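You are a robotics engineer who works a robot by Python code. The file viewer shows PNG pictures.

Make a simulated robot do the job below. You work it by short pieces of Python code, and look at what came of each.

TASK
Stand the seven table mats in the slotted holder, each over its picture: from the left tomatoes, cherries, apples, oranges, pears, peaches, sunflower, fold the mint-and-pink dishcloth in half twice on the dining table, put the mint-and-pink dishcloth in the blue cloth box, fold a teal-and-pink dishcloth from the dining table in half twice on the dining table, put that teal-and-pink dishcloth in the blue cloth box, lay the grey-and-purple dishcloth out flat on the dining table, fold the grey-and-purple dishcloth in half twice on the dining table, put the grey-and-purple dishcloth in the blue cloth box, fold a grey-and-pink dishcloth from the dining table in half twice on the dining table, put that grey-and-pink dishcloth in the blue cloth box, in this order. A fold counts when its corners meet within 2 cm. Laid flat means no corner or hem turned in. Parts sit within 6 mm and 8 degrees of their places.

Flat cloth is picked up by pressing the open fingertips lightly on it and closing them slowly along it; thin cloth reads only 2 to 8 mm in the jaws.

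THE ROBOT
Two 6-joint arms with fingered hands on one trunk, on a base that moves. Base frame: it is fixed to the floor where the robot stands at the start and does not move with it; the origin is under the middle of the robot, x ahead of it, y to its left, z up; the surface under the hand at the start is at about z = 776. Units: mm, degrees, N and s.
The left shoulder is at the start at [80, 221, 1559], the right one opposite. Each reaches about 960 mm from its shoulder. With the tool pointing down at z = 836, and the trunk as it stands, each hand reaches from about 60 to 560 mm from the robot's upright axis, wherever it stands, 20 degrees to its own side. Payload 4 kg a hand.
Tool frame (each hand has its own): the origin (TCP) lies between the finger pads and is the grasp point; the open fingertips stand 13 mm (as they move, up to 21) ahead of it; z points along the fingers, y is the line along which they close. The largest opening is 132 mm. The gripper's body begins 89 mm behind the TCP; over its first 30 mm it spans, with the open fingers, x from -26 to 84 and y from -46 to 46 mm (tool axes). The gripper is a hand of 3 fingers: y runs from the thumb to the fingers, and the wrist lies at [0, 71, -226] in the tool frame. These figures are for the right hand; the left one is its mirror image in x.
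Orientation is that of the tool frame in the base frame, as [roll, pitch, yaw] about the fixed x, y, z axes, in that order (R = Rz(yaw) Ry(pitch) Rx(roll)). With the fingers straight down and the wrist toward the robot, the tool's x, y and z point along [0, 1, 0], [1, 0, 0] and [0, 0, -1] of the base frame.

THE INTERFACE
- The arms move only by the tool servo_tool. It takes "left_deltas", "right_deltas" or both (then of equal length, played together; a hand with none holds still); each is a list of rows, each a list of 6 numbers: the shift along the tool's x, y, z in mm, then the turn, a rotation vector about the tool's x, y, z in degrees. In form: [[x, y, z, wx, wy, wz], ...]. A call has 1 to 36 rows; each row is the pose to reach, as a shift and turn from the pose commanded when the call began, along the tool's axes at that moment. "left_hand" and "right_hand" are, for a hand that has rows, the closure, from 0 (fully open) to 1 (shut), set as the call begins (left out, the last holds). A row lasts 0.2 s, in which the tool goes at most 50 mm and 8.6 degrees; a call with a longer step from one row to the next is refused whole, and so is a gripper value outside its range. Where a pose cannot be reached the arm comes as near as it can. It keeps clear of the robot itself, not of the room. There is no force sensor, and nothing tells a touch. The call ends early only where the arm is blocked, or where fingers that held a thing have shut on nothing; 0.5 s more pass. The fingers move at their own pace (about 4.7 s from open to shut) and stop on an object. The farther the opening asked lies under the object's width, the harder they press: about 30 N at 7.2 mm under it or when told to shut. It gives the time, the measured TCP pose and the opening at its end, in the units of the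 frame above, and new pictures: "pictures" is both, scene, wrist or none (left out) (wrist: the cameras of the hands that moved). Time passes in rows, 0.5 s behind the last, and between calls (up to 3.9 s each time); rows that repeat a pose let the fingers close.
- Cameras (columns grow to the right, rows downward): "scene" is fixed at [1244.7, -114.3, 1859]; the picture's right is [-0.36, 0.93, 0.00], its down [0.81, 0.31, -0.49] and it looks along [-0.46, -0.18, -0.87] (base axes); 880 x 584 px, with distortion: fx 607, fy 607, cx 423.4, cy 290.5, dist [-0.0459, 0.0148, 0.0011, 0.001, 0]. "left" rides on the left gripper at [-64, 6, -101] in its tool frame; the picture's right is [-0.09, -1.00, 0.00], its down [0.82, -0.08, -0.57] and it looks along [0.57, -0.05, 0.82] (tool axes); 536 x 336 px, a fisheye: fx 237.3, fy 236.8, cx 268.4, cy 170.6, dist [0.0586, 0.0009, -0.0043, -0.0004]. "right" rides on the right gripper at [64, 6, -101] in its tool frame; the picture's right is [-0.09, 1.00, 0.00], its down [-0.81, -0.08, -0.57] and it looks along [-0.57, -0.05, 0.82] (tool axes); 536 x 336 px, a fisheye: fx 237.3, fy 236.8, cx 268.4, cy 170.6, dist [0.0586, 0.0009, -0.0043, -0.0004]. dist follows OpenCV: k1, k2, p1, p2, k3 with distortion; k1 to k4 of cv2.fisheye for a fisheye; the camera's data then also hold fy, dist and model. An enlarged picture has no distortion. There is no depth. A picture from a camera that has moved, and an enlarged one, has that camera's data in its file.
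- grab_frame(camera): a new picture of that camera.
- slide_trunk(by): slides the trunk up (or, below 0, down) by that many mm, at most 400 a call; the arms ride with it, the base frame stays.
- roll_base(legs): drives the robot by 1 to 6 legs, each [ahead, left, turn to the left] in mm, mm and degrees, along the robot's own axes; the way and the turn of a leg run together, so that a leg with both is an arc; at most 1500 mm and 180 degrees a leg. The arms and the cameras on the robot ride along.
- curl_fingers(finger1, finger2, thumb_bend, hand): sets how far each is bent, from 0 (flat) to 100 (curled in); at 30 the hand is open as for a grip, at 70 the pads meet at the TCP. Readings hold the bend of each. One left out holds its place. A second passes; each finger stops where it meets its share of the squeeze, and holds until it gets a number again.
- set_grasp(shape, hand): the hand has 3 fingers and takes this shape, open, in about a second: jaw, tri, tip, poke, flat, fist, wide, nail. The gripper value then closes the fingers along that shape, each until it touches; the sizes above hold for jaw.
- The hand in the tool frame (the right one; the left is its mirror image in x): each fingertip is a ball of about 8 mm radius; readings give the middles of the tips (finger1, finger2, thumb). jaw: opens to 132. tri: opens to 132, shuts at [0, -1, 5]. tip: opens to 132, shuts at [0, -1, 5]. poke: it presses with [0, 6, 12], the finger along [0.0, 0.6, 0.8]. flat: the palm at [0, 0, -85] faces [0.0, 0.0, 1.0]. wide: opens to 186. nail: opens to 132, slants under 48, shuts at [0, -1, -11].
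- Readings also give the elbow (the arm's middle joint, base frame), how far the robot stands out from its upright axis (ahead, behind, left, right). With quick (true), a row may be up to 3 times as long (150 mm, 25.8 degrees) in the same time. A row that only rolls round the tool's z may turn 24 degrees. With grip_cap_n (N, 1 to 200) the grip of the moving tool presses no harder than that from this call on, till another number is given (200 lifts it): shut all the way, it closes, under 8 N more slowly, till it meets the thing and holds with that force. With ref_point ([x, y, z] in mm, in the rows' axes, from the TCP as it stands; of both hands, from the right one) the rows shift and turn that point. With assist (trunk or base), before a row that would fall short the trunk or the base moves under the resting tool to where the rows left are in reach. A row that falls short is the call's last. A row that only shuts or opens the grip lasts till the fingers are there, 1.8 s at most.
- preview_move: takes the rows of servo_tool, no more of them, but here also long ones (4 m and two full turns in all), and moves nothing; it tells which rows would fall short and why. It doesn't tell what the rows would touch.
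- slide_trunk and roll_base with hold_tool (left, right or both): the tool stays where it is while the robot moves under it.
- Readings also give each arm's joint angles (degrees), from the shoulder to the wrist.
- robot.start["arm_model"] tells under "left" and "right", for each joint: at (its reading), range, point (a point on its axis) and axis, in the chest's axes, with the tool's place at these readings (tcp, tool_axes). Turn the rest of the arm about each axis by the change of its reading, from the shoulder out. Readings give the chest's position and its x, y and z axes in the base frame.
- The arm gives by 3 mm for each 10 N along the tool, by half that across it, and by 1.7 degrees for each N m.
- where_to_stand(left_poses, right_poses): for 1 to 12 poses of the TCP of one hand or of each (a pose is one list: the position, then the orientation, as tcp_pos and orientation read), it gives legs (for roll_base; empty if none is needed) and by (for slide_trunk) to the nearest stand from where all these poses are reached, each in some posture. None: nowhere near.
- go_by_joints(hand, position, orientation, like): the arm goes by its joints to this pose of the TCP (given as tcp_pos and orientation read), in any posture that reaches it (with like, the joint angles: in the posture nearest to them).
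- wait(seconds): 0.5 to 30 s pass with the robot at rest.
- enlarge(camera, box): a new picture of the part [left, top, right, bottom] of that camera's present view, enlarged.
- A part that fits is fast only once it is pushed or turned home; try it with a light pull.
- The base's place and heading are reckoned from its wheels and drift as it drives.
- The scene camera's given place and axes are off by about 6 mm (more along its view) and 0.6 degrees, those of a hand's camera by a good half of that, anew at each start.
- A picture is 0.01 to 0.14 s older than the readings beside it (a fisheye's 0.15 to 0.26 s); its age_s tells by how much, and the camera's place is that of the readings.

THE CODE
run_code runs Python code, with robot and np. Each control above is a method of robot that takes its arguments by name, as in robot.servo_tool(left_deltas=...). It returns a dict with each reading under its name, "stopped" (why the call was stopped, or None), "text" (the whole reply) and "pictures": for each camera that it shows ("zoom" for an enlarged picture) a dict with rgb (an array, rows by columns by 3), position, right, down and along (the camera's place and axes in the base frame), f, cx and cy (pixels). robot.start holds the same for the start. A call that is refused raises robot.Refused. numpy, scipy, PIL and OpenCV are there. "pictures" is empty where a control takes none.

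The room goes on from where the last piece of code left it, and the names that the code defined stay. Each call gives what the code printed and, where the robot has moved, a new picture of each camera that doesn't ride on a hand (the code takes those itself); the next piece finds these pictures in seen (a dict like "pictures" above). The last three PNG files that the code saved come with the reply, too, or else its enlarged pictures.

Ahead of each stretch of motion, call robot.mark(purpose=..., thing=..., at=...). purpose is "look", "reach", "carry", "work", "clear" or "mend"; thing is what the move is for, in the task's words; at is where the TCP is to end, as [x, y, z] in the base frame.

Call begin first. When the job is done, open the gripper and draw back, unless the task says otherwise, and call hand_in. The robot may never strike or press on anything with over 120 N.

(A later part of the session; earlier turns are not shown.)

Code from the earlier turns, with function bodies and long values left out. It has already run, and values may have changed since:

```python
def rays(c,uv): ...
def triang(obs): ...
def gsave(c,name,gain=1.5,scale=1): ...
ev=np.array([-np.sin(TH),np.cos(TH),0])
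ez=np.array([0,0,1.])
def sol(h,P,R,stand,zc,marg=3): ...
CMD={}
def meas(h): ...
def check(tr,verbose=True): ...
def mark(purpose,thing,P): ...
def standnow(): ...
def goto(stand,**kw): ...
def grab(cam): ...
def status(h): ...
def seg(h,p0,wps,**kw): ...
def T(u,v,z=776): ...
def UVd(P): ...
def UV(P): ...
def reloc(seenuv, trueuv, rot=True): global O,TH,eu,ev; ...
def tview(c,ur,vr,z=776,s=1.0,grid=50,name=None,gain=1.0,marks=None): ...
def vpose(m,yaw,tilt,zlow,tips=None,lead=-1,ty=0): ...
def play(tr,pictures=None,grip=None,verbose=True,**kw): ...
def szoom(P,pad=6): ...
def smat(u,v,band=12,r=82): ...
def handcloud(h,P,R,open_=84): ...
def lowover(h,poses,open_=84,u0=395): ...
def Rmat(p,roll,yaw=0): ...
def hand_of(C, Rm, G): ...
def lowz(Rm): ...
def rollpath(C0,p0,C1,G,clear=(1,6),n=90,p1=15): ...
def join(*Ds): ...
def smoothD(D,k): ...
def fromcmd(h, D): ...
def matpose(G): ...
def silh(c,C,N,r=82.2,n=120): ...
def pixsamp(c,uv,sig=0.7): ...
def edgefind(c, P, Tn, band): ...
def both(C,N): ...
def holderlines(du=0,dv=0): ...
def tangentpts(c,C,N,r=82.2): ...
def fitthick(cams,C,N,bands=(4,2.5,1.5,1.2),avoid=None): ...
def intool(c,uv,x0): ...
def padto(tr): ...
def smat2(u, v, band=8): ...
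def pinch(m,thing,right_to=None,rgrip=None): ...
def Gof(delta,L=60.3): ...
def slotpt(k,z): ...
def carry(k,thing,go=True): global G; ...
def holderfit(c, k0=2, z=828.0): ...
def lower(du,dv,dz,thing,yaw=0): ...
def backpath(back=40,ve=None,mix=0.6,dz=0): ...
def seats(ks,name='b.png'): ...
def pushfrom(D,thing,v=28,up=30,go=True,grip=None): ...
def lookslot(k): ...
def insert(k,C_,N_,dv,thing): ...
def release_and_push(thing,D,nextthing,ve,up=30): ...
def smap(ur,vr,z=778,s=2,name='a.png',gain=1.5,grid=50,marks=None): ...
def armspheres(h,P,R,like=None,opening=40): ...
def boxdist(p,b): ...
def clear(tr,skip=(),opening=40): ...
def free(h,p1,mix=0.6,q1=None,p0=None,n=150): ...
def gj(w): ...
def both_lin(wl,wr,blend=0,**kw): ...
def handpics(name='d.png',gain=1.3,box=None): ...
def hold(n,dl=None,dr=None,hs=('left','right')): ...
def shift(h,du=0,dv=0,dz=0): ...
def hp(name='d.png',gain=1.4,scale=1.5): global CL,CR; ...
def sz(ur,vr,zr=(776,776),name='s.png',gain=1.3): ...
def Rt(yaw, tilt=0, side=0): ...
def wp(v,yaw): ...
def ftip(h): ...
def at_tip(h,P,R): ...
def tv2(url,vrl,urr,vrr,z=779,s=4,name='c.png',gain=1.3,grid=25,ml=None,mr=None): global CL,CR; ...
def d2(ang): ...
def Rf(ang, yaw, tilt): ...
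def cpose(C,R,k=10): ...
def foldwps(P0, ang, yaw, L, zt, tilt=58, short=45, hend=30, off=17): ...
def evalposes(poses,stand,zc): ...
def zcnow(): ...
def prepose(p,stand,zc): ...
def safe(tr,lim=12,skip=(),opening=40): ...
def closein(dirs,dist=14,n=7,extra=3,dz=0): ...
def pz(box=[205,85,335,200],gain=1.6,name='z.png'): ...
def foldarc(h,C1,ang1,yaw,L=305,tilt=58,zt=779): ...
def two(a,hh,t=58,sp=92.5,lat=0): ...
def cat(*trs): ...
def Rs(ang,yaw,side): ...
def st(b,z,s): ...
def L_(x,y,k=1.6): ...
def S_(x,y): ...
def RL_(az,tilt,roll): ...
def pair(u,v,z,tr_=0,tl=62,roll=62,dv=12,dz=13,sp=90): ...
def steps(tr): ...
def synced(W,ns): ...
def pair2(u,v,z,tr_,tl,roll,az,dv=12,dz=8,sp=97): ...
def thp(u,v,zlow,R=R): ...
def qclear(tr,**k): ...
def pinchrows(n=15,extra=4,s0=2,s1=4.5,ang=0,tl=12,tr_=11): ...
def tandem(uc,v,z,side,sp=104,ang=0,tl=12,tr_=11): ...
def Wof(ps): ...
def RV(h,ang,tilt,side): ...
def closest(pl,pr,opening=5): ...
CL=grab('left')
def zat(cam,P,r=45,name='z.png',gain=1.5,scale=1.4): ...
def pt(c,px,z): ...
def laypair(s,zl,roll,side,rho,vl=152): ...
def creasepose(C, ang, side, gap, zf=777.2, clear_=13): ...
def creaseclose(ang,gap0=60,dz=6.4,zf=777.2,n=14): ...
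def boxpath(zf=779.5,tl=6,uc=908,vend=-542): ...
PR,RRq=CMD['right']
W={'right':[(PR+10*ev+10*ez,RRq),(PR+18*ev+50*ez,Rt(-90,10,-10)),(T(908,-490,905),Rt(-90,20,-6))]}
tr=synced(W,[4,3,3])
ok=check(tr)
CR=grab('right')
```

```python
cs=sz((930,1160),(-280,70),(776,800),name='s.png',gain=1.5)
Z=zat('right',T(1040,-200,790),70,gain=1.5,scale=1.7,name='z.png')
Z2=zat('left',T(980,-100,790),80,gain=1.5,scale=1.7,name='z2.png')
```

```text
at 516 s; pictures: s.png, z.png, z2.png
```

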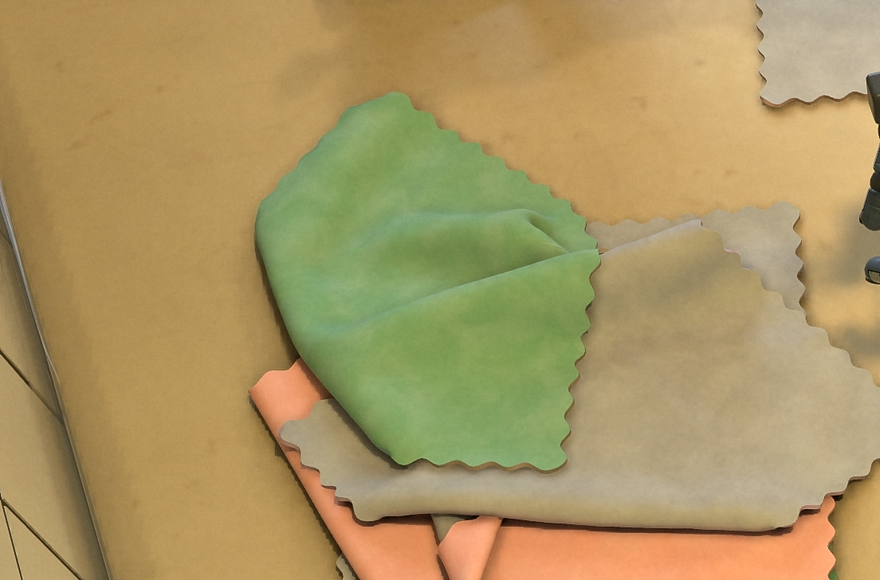

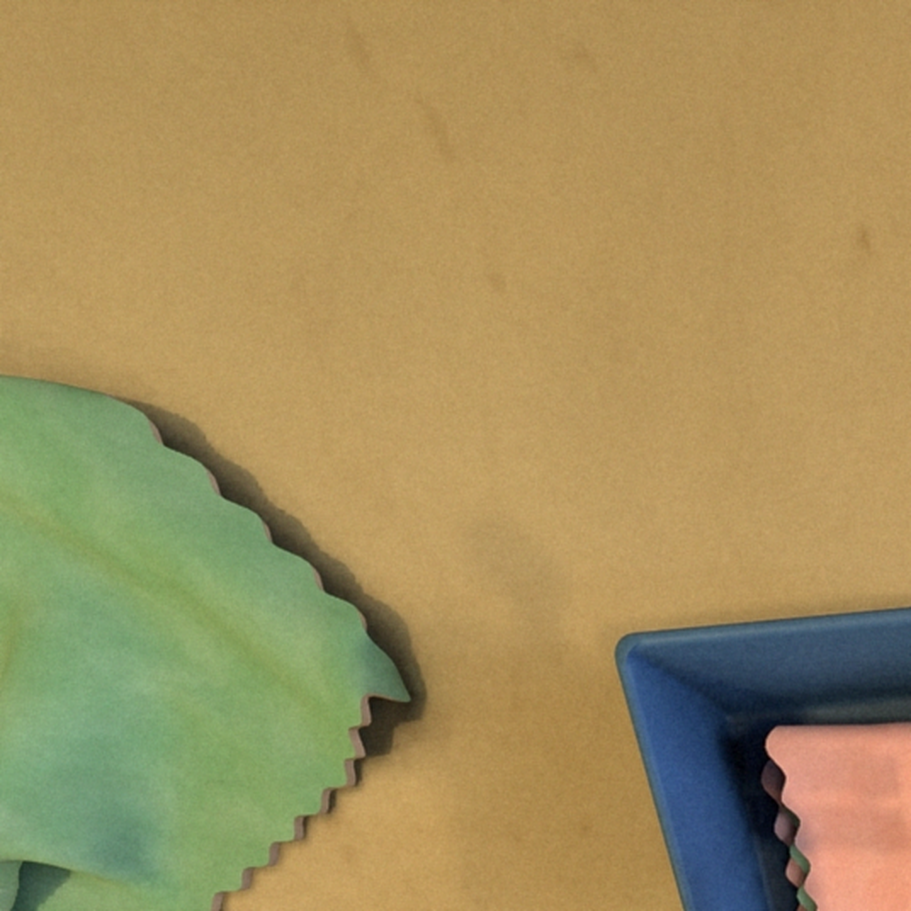

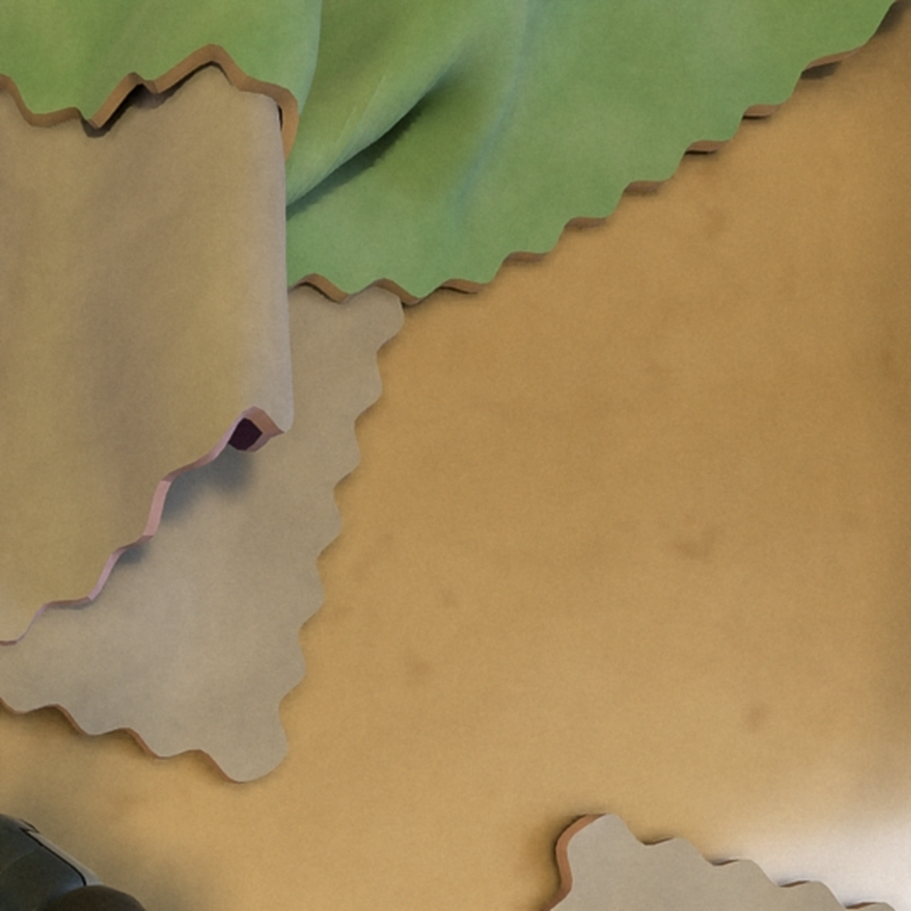

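```python
Rp=Rt(-90,12,-2.3); Pp=T(1040,-222,792)
W={'right':[(T(960,-350,910),Rt(-90,20,-2)),(T(1038,-225,850),Rp)]}
tr=synced(W,[5,5]); print(safe(tr,opening=46)); check(tr)
st_=standnow()
for p in [(Pp,Rp),(T(1035,-190,900),Rt(-90,25,0)),(T(1020,-130,1020),Rt(-90,42,0)),(T(990,-90,1130),Rt(-90,55,0)),(T(950,-80,1210),Rt(-90,65,0)),(T(900,-60,1210),Rt(-90,70,0))]:
    print(UV(p[0]),sol('right',*p,st_,zcnow(),marg=0),evalposes([('right',*p)],st_,zcnow()))
```

```text
clear: {'col left': 37, 'box right': 51}
True
right 10 rows; q end [ -0.1  35.3  58.7  38.1 -83.4  85.2] min [  -0.1   19.1   58.7   38.1 -108.1   70. ] max [ 28.9  35.3  93.3  43.2 -83.4  85.5] maxstep 9.4 elbow/wrist end [ 646.7 -288.7 1086.8  990.5 -286.8 1073.3] low z [1029.1 1073.3]
[1040. -222.  792.] [ -0.   38.4  43.1  39.7 -73.6  77.5] (23, 314, 74, [])
[1035. -190.  900.] [ -2.5  26.8  77.7  39.6 -80.1  85.4] (35, 254, 80, [])
[1020. -130. 1020.] [-10.1  21.3 101.   33.7 -77.2  90.9] (38, 216, 77, [])
[ 990.  -90. 1130.] [-16.9  20.7 116.4  26.1 -77.4  94.8] (31, 204, 77, [])
[ 950.  -80. 1210.] [-21.1  20.2 128.3  20.6 -79.3  95.6] (19, 196, 79, [])
[ 900.  -60. 1210.] [-27.9  13.  135.6  13.6 -74.5  95.9] (11, 150, 74, [])
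at 516 s; pictures: none, as the robot has not moved
```

```python
mark('reach','teal-and-pink dishcloth',Pp)
play(tr,grip={'right':gj(46)})
```

```text
right at [1038.5 -225.3  849.7] err [ 0.5 -0.3 -0.3] ang [-0.3 -0.1 -0. ] w 45.6 t 518.8
at 519 s; pictures: scene
```

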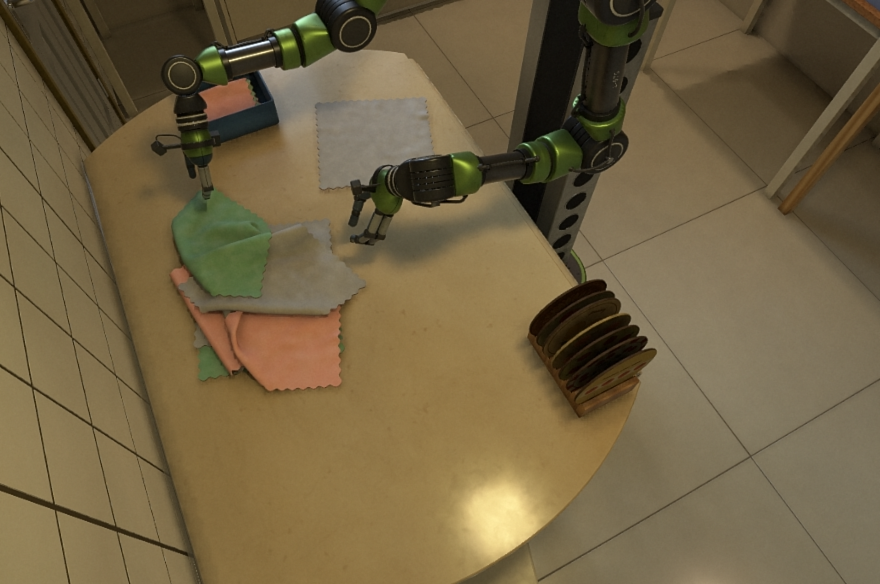

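```python
CR=grab('right'); tview(CR,(920,1130),(-310,-60),z=780,s=4,name='b.png',gain=1.4,grid=25,marks=[(1028,-253),(1052,-253),(1040,-191)])
Z=zat('right',T(850,-420,785),45,gain=1.6,scale=1.3)
```

```text
at 519 s; pictures: b.png, z.png
```

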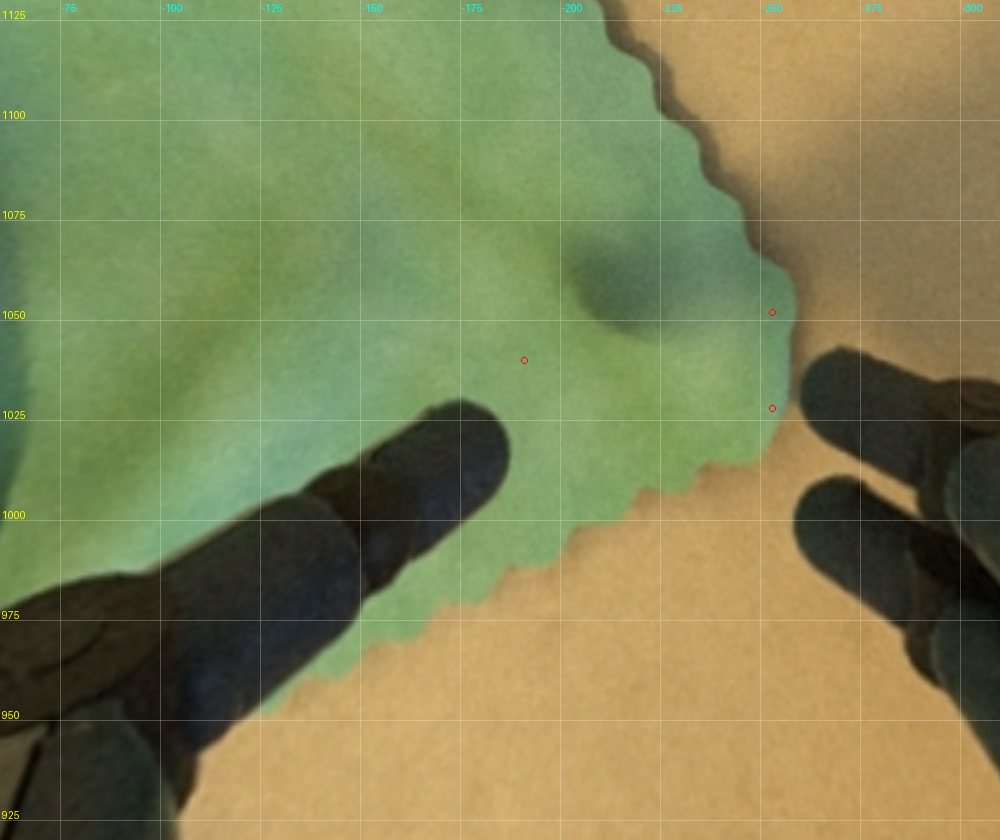

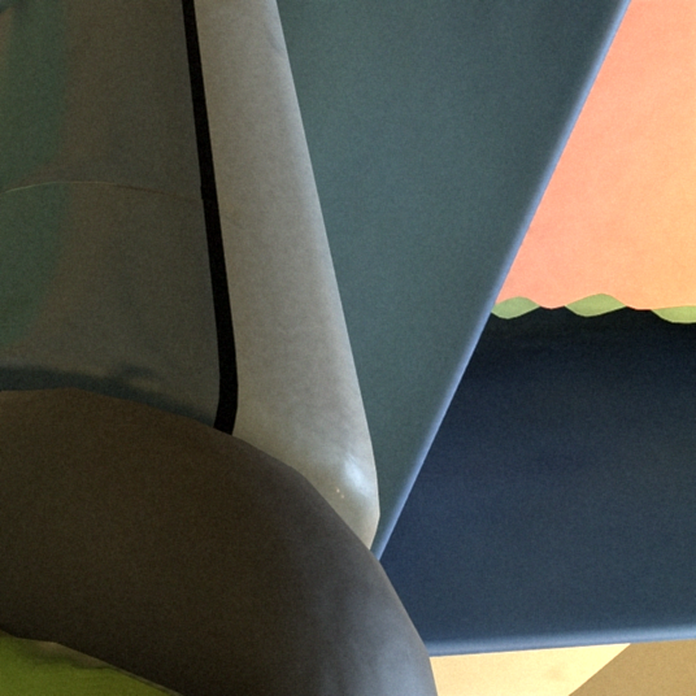

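```python
Rp=Rt(-90,12,-3.5); Pp=T(1037,-214,792.7)
tr=synced({'right':[(Pp+18*ez,Rp),(Pp,Rp)]},[3,3])
mark('reach','teal-and-pink dishcloth',Pp)
play(tr); status('right')
rows=[(Pp,Rt(-90,12,-3.5-2*min(1,(i+1)/12))) for i in range(13)]
play({'right':rows},grip={'right':1},grip_cap_n=7); status('right')
```

```text
right at [1037.7 -213.6  793.4] err [0.7 0.4 0.7] ang [ 0.2  0.1 -0.2] w 45.6 t 520.2
right tips [[12.4, 31.3, 5.1], [-12.1, 31.1, 5.2], [-0.4, -31.3, 4.9]] low z [784.8 779.5 777.8] bend [56.0, 56.0, 56.0]
right at [1037.8 -213.9  793.9] err [0.8 0.1 1.2] ang [-0.1 -0.2 -0. ] w 0.0 t 523.2
right tips [[11.7, 8.2, 6.9], [-12.3, 8.9, 6.3], [-0.9, -8.5, 5.2]] low z [782.4 778.1 778.8] bend [69.0, 69.0, 70.0]
at 523 s; pictures: scene
```

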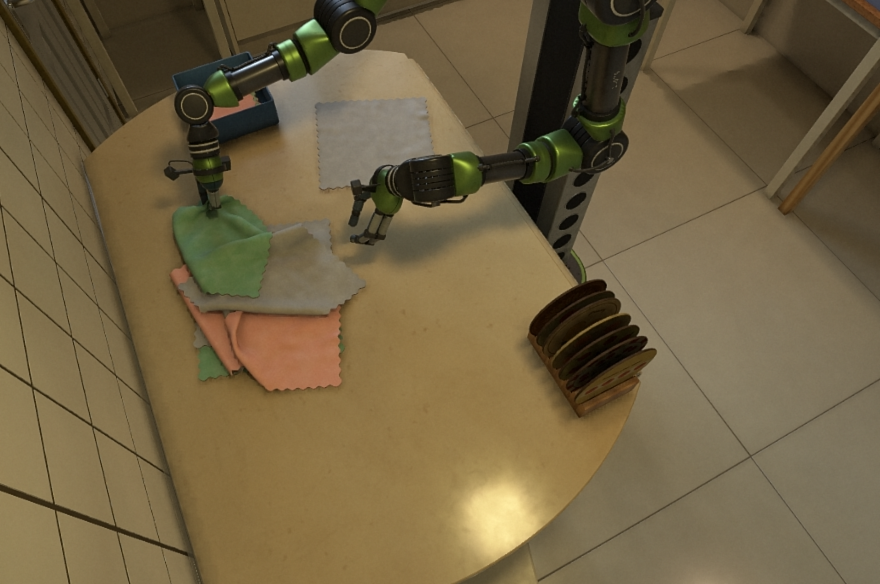

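```python
status('right')
z=zat('right',meas('right')[0],90,gain=1.4,scale=1.4)
cs=sz((930,1160),(-280,70),(776,800),name='s.png',gain=1.5)
```

```text
right tips [[11.7, 8.2, 6.9], [-12.3, 8.9, 6.3], [-0.9, -8.5, 5.2]] low z [782.4 778.1 778.8] bend [69.0, 69.0, 70.0]
at 523 s; pictures: z.png, s.png
```

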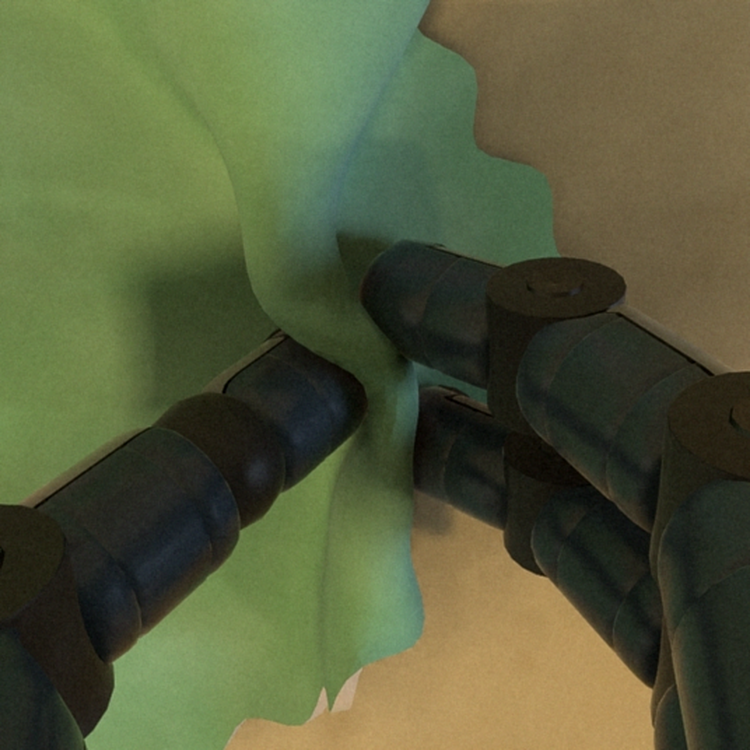

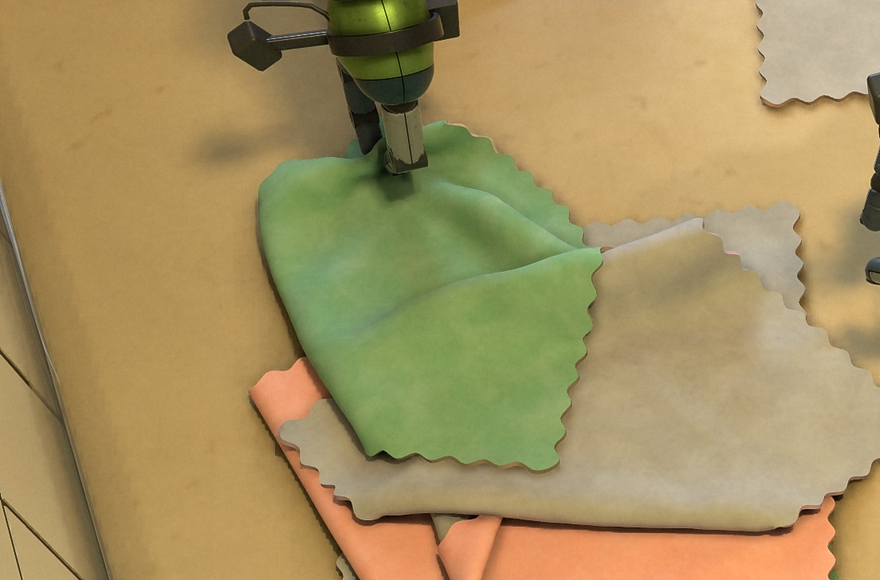

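```python
W={'right':[(T(1037,-214,815),Rt(-90,13,-3)),(T(1032,-205,900),Rt(-90,25,0)),(T(1020,-175,1010),Rt(-90,42,0))]}
tr=synced(W,[2,4,6]); print(safe(tr,opening=4))
mark('carry','teal-and-pink dishcloth',T(960,-130,1200))
play(tr,grip={'right':1},grip_cap_n=12); status('right')
```

```text
clear: {'col left': 37, 'table right': 43}
True
right at [1020.5 -174.8 1009. ] err [ 0.5  0.2 -1. ] ang [-0.  -0.2 -0. ] w 0.0 t 526.0
right tips [[11.7, 8.2, 6.9], [-11.0, 8.4, 6.3], [-0.9, -8.5, 5.2]] low z [1003.7  989.   995.5] bend [70.0, 70.0, 70.0]
at 526 s; pictures: scene
```

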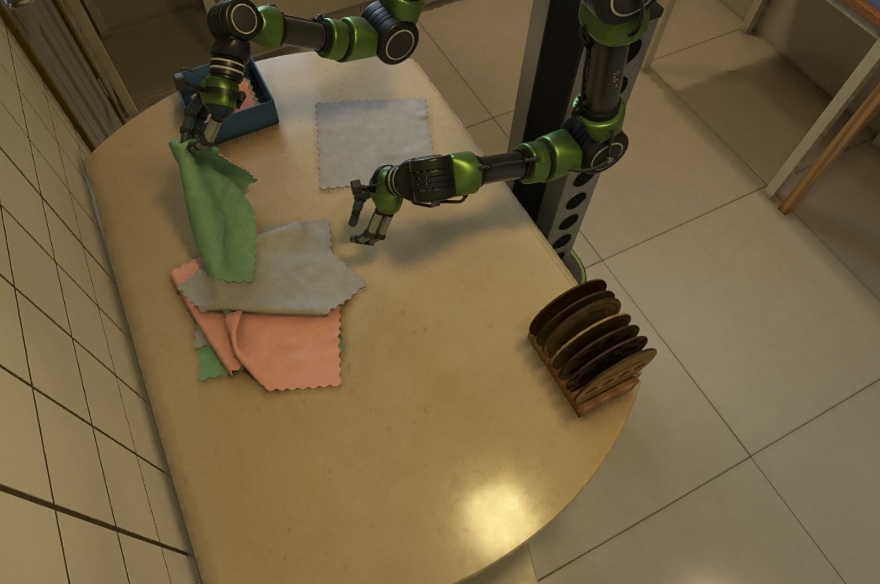

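```python
smap((780,1220),(-380,330),z=782,s=1.6,name='a.png',gain=1.4,grid=50)
hp()
```

```text
at 527 s; pictures: a.png, d.png
```

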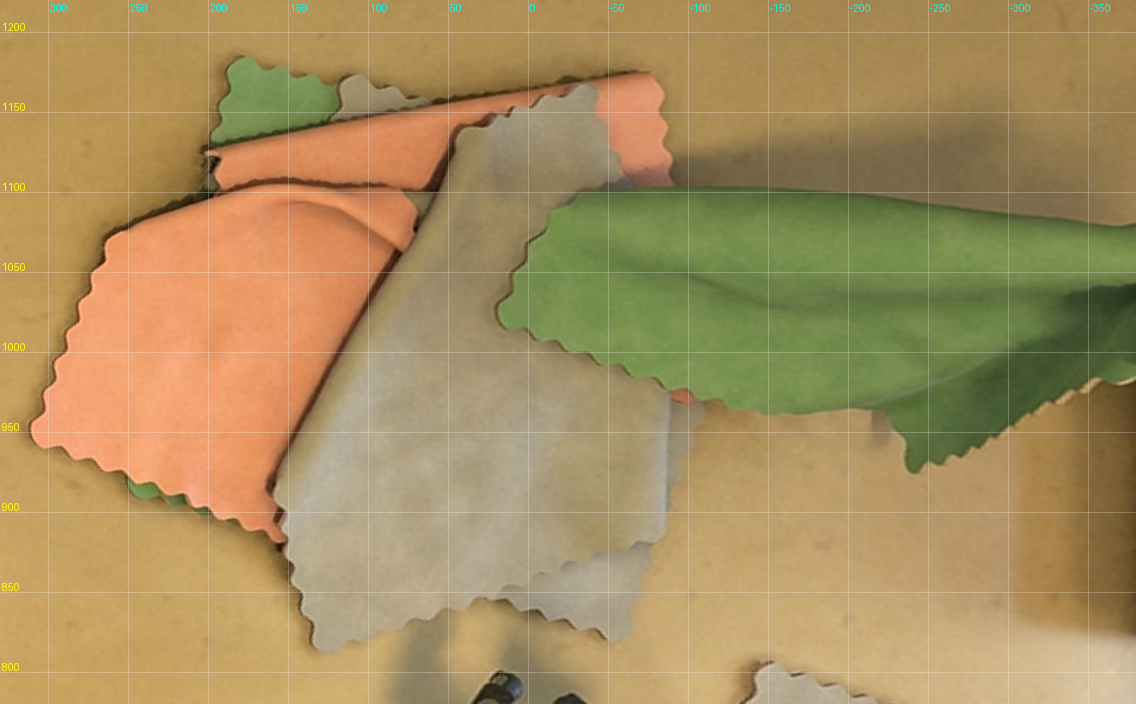

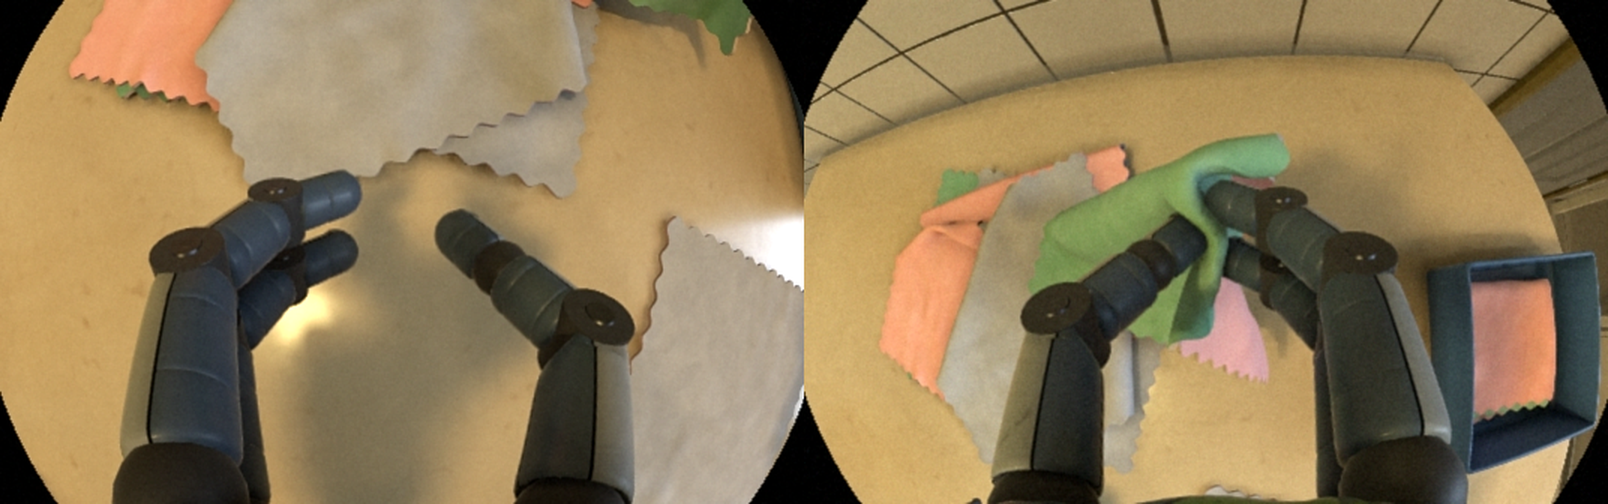

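```python
SW=(114,40,7.7)
pre=prepose((T(750,110,1215),Rt(-90,64,0)),SW,zcnow()); print(UV(pre[0]))
W={'right':[(T(1000,-130,1125),Rt(-90,54,0)),pre],'left':[shift('left',dz=30),prepose((T(570,170,940),Rt(90,58,0)),SW,zcnow())]}
tr=synced(W,[5,4]); ok=safe(tr,opening={'left':46,'right':4}); check(tr)
if ok:
    mark('carry','teal-and-pink dishcloth',T(750,110,1215))
    play(tr); status('right')
```

```text
[ 959.2  -80.1 1215. ]
clear: {'col left': 37}
right 9 rows; q end [-24.9  22.5 126.6  10.5 -79.1 101.7] min [-24.9  19.5 103.4  10.5 -79.8  87.1] max [ -5.5  22.5 126.6  37.  -79.1 101.7] maxstep 7.0 elbow/wrist end [ 561.3 -213.4 1039.2  749.1 -124.9 1313.6] low z [1030.4 1184.9]
left 9 rows; q end [-15.3 -25.  128.8  44.2 -52.2  64.1] min [-15.3 -25.  120.7  43.3 -80.2  64.1] max [ -3.3 -15.4 128.9  44.2 -52.2  76. ] maxstep 10.3 elbow/wrist end [ 277.7  184.5 1014.4  607.2   96.1 1059.5] low z [ 998.7 1048.9]
right at [ 960.2  -79.4 1214.7] err [ 1.   0.8 -0.3] ang [ 0.1 -0.2  0. ] w 0.0 t 529.2
left at [788.9   2.9 939.5] err [ 0.8  1.  -0.5] ang [-0.2  0.1  0.1] w 26.9 t 529.2
right tips [[11.7, 8.2, 6.9], [-11.0, 8.4, 6.3], [-0.9, -8.5, 5.2]] low z [1214.1 1194.  1202.6] bend [70.0, 70.0, 70.0]
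at 529 s; pictures: scene
```

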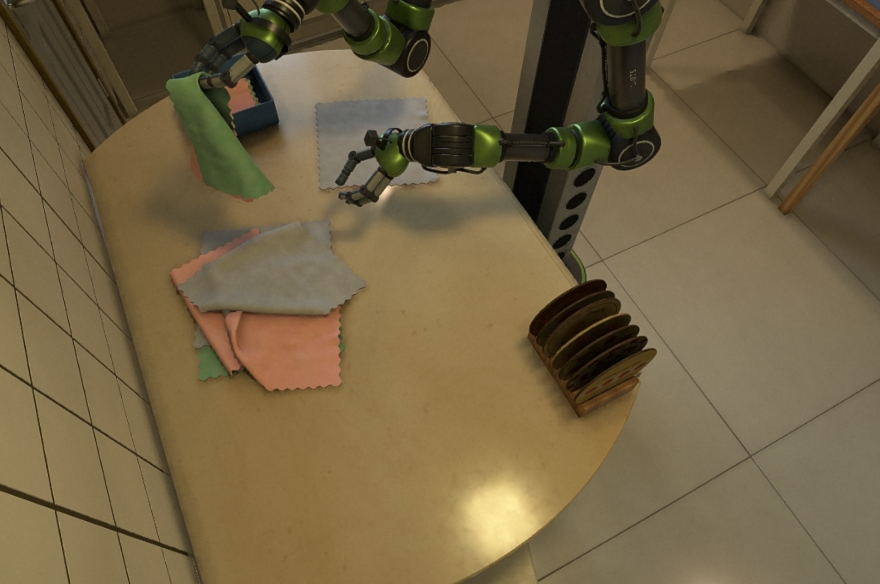

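```python
hp()
sz((850,1100),(-200,50),(790,1220),name='s.png');
```

```text
at 532 s; pictures: d.png, s.png
```

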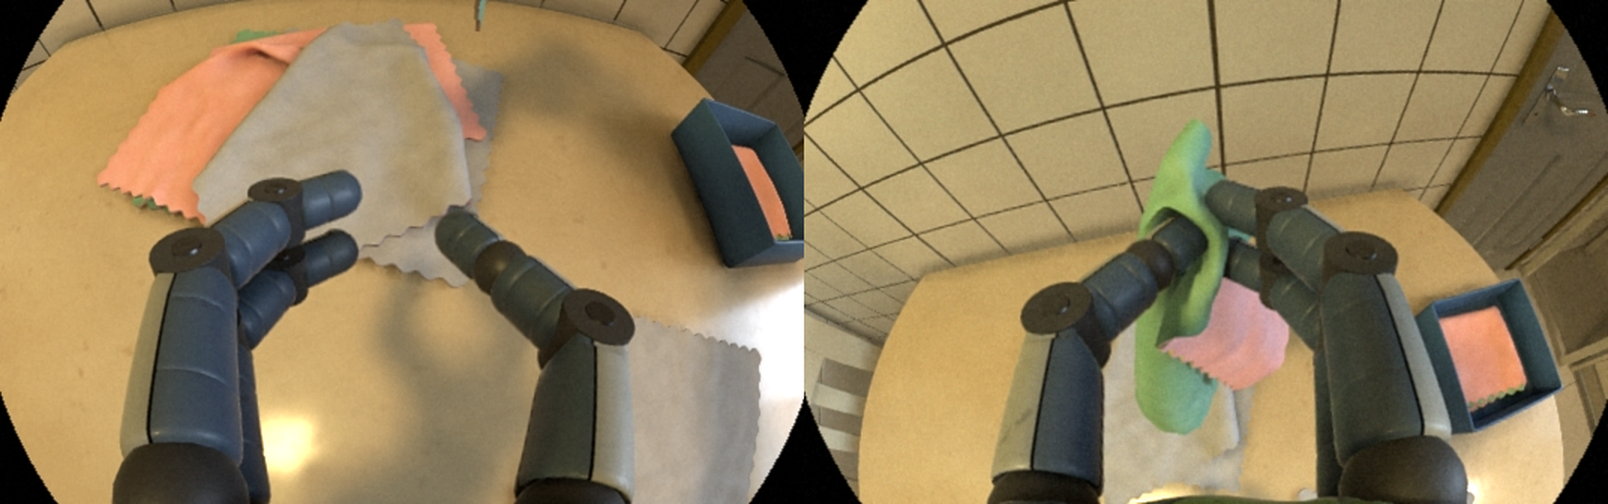

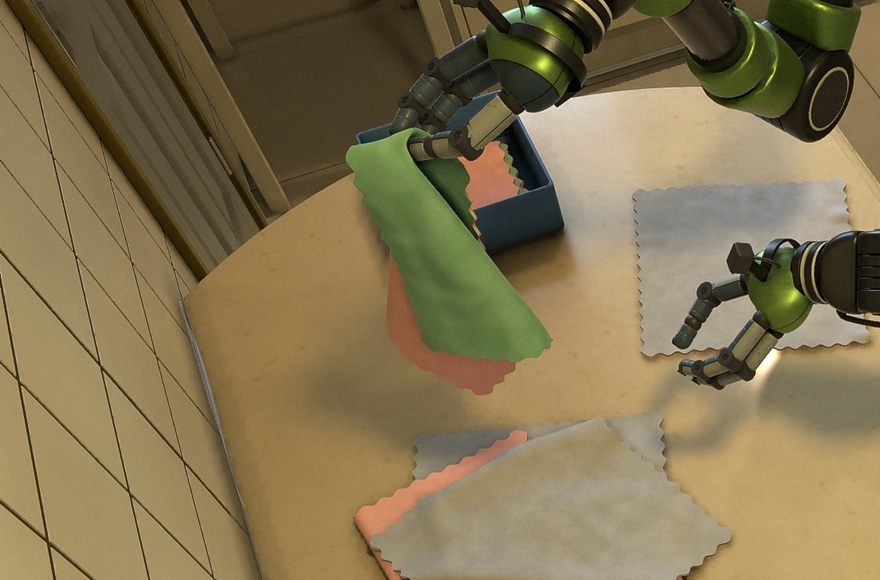

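```python
mark('carry','teal-and-pink dishcloth',T(750,110,1215))
r=goto(SW)
print(UV(meas('right')[0]),UV(meas('left')[0]),zcnow())
```

```text
stand [117.6  37.3   7.3] stopped None t 534.2
[ 751.   109.6 1214.2] [570.4 169.7 939.4] 1370.4
at 534 s; pictures: scene
```

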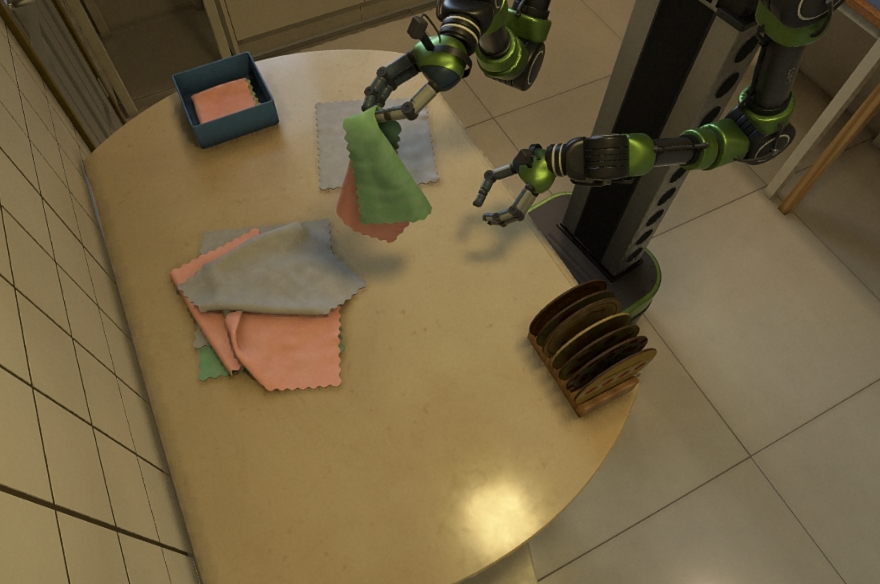

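```python
hp()
c=sz((660,860),(20,220),(830,1230),name='s.png');
```

```text
at 536 s; pictures: d.png, s.png
```

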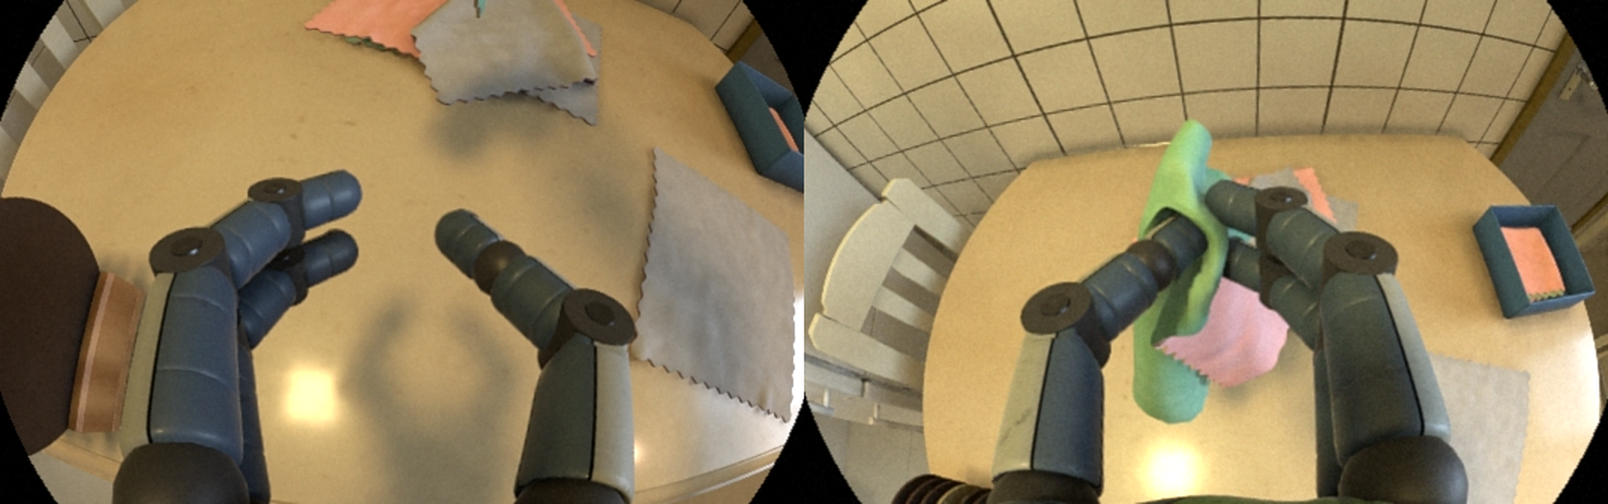

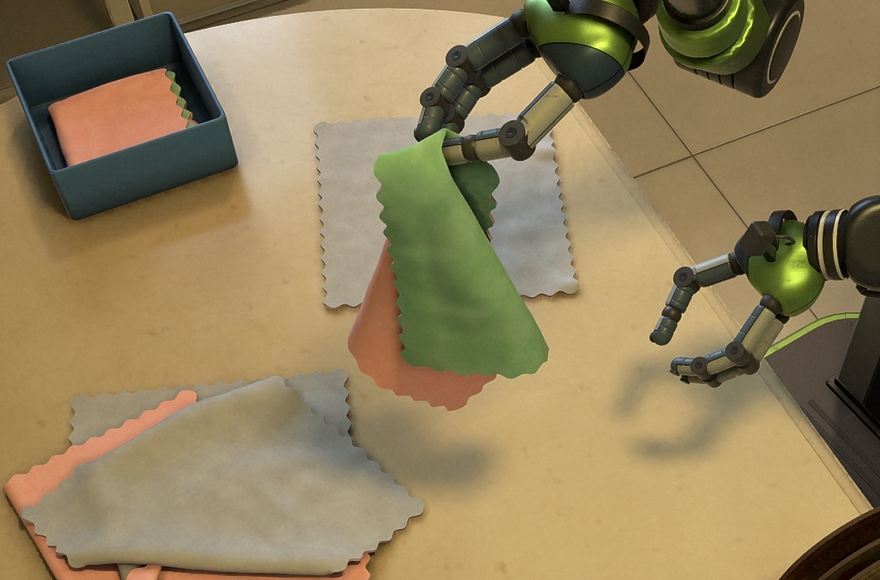

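```python
G=meas('right')[0]
def onsphere(c,px,G,r):
    d=rays(c,px)[0]; p=np.array(c['position']); b=(p-G)@d; t=-b+np.sqrt(b*b-((p-G)@(p-G)-r*r)); return p+t*d
Z=zat('right',G-120*ez,95,gain=1.5,scale=1.7)
for r_ in (230,260): print('C',UV(onsphere(CR,((1230-804)/1.5,387/1.5),G,r_)),'foldR',UV(onsphere(CR,((1285-804)/1.5,340/1.5),G,r_+20)))
P,res=triang([(c,(543,368)),(CR,((1172-804)/1.5,420/1.5))]); print('near fold',UV(P),res)
P,res=triang([(c,(455,409)),(CL,(478/1.5,17/1.5))]); print('A',UV(P),res,np.linalg.norm(P-G))
P,res=triang([(c,(350,345)),(CR,((1287-804)/1.5,335/1.5))]); print('far fold',UV(P),res)
for r_ in (230,260): print('D',UV(onsphere(c,(405,362),G,r_)))
```

```text
C [730.2 110.5 985.1] foldR [774.8  53.2 971.8]
C [734.2 111.  954.7] foldR [782.3  48.9 942.7]
near fold [700.8 165.4 983.9] [np.float64(0.9160212032840663), np.float64(0.9160212032841285)]
A [767.1 121.5 911. ] [np.float64(1.0456266076854432), np.float64(1.0456266076853058)] 303.8575183828907
far fold [811.6  30.2 913.6] [np.float64(18.69813695883861), np.float64(18.698136958838592)]
D [803.9 112.7 990.4]
D [797.1  89.6 959.1]
at 539 s; pictures: z.png
```

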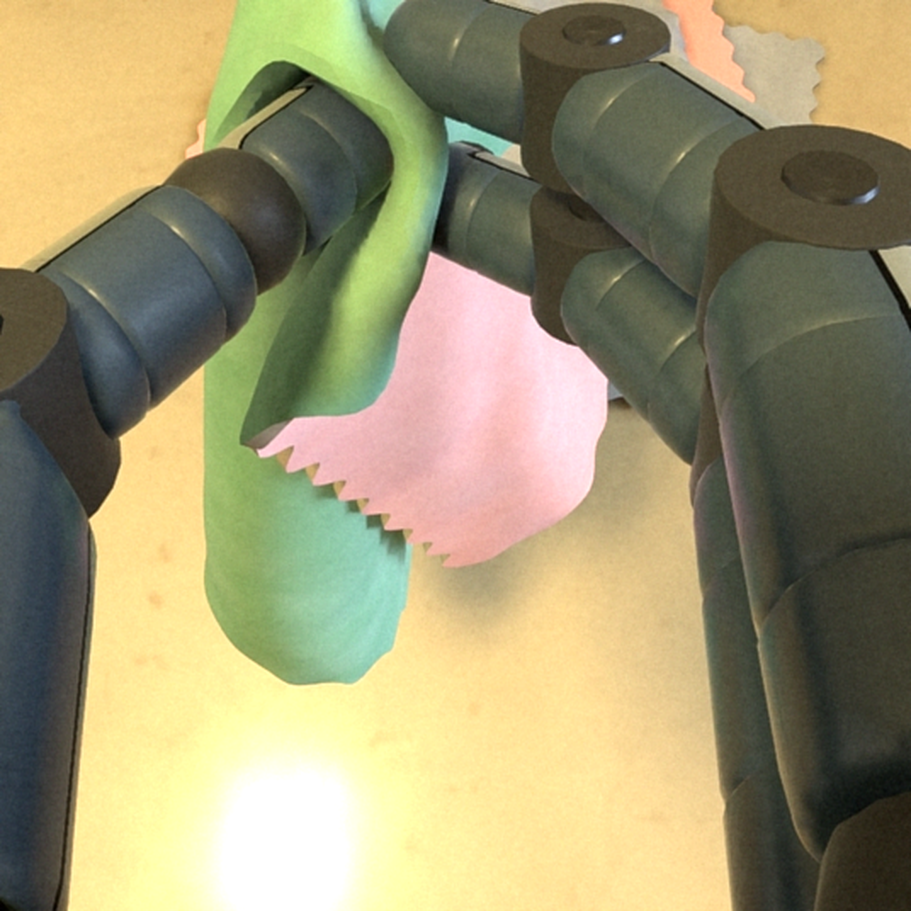

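```python
W={'right':[(T(785,110,1120),Rt(-90,28,0))],'left':[(T(600,125,905),Rt(90,70,0))]}
tr=synced(W,[8]); ok=safe(tr,opening={'left':46,'right':4}); check(tr)
if ok:
    mark('reach','teal-and-pink dishcloth',T(740,110,900))
    play(tr,grip={'left':gj(44)})
```

```text
clear: {}
right 8 rows; q end [-16.9  35.5 102.9  26.3 -96.3 117. ] min [-24.2  23.4 102.9  11.7 -96.3 102.7] max [-16.9  35.5 125.4  26.3 -80.6 117. ] maxstep 4.6 elbow/wrist end [ 446.8  -66.  1088.   679.1   39.3 1319. ] low z [1042.1 1315.5]
left 8 rows; q end [-25.5 -22.2 114.   53.5 -29.   46.8] min [-25.5 -24.8 114.   44.1 -51.   46.8] max [-15.9 -22.2 128.   53.5 -29.   63.6] maxstep 4.1 elbow/wrist end [  62.   302.6 1008.7  388.1  196.   982.1] low z [1008.7  982.1]
right at [ 784.5  110.  1120. ] err [-0.5 -0.   0. ] ang [-0.   0.1  0.1] w 0.0 t 540.9
left at [599.3 125.2 905.3] err [-0.7  0.2  0.3] ang [-0.  -0.1 -0.3] w 44.4 t 540.9
at 541 s; pictures: scene
```

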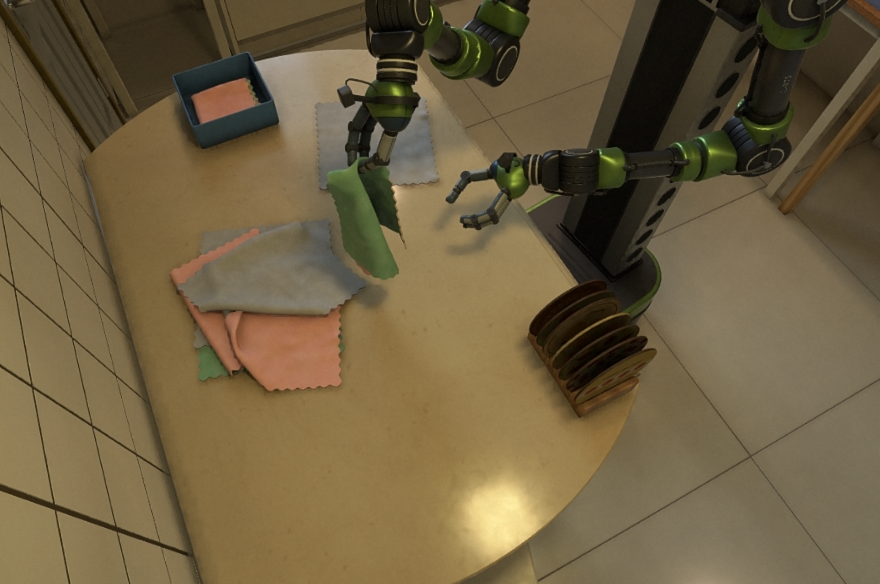

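```python
hp()
c=sz((690,860),(20,220),(790,1130),name='s.png');
```

```text
at 543 s; pictures: d.png, s.png
```

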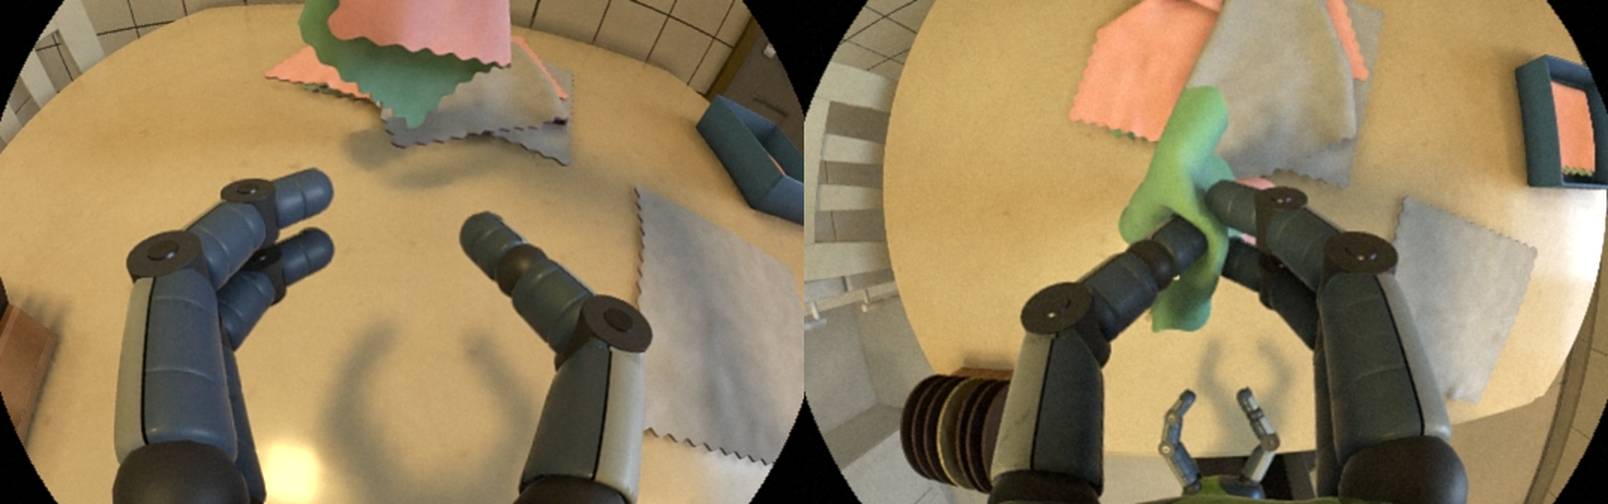

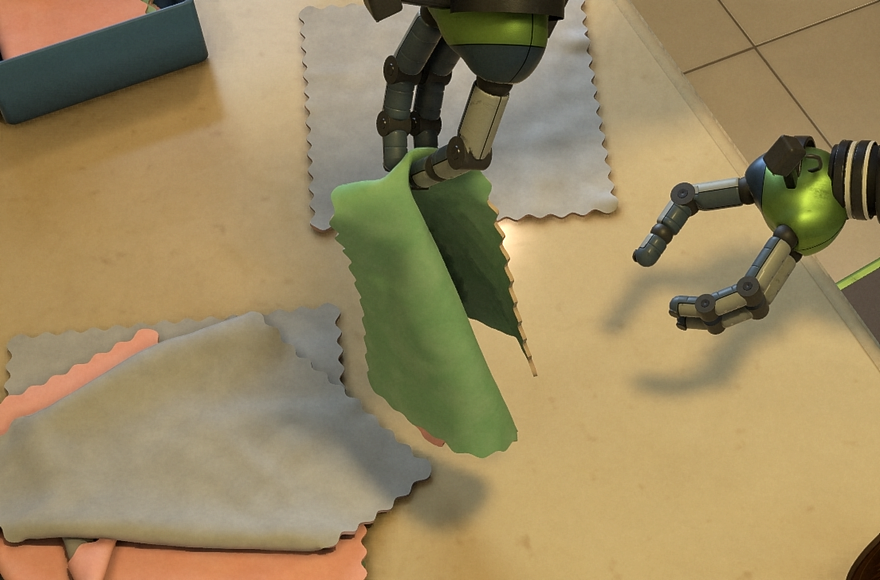

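```python
G=meas('right')[0]
Z=zat('left',T(740,130,890),70,gain=1.4,scale=1.6)
P,res=triang([(c,(535,374)),(CL,(331/1.5,31/1.5))]); print('C',UV(P),res,np.linalg.norm(P-G))
P2,res=triang([(c,(470,317)),(CL,(470/1.5,57/1.5))]); print('edge',UV(P2),res)
P3,res=triang([(c,(505,448)),(CL,(315/1.5,50/1.5))]); print('left fold',UV(P3),res)
P4,res=triang([(c,(440,445)),(CL,(415/1.5,125/1.5))]); print('A',UV(P4),res)
print(UV(onsphere(c,(487,180),G,55)),UV(onsphere(c,(510,275),G,140)))
```

```text
C [734.2 170.3 921.4] [np.float64(0.6602287258418807), np.float64(0.6602287258417356)] 213.5669306768568
edge [751.3  86.9 904.6] [np.float64(2.2032635495824153), np.float64(2.2032635495824104)]
left fold [774.9 194.6 888.6] [np.float64(3.879701258169648), np.float64(3.87970125816969)]
A [802.2 117.3 807.2] [np.float64(8.26308464956643), np.float64(8.263084649566384)]
[ 741.8  120.3 1086.9] [732.9 128.9 991.3]
at 543 s; pictures: z.png
```

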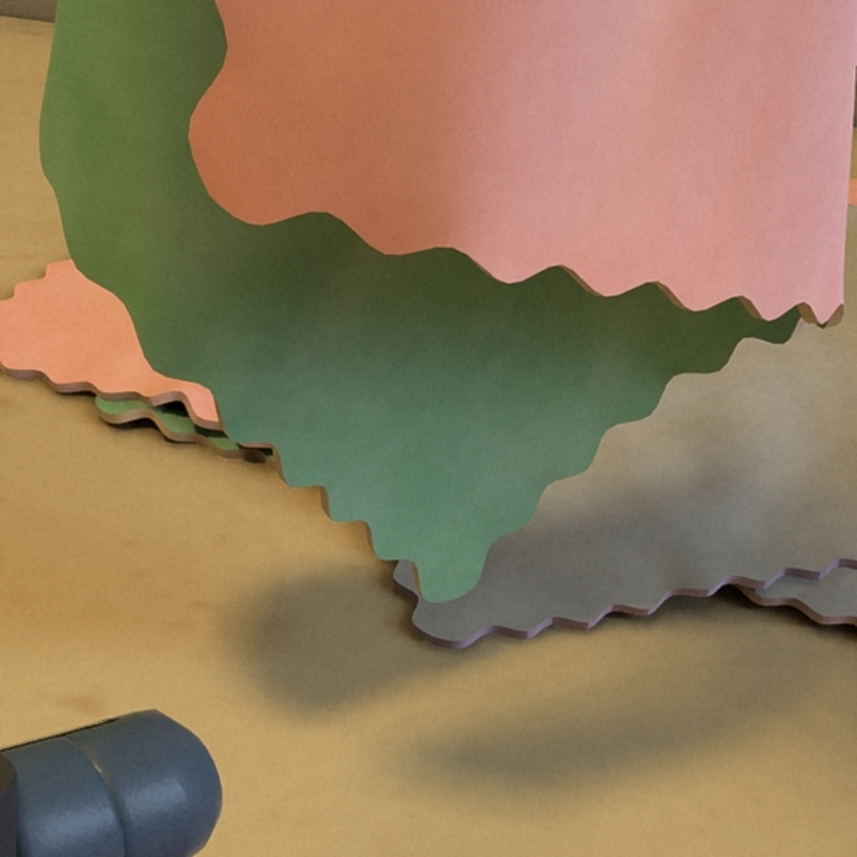

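```python
def RLz(az,tilt,roll=0): return RL_(az,tilt,roll)
W={'right':[(T(790,120,1120),Rf(60,-90,28))],'left':[(T(650,135,940),RL_(-25,75,0))]}
tr=synced(W,[9]); ok=safe(tr,opening={'left':44,'right':4}); check(tr)
if ok:
    mark('reach','teal-and-pink dishcloth',T(740,90,936))
    play(tr)
```

```text
unreachable right [ 788.8  117.5 1120. ]
clear: {'col left': 46, 'mats left': 29}
right row 7 limit [  -8.4   45.3   83.5   57.5 -119.8   77.3]
right row 8 limit [  -8.2   46.8   80.3   58.6 -122.4   73.2]
right row 9 limit [  -8.1   47.6   78.7   59.  -123.8   71.1]
right 10 rows; q end [  -8.1   47.6   78.7   59.  -123.8   71.1] min [ -16.3   35.7   78.7   28.4 -123.8   71.1] max [ -8.1  47.6 102.6  59.  -97.1 115. ] maxstep 5.9 elbow/wrist end [ 511.4  -87.2 1146.7  798.2   -7.2 1319.1] low z [1088.7 1319. ]
left 10 rows; q end [ -3.6  -9.4 106.4  75.6 -72.   21. ] min [-24.3 -21.9 106.4  55.8 -72.   21. ] max [ -3.6  -9.4 113.9  75.6 -30.9  44.2] maxstep 5.7 elbow/wrist end [139.1 268.  994.2 482.4 290.9 998.4] low z [994.2 982.8]
at 543 s; pictures: none, as the robot has not moved
```

```python
hp()
c=sz((660,860),(20,220),(790,1130),name='s.png');
```

```text
at 543 s; pictures: d.png, s.png
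```

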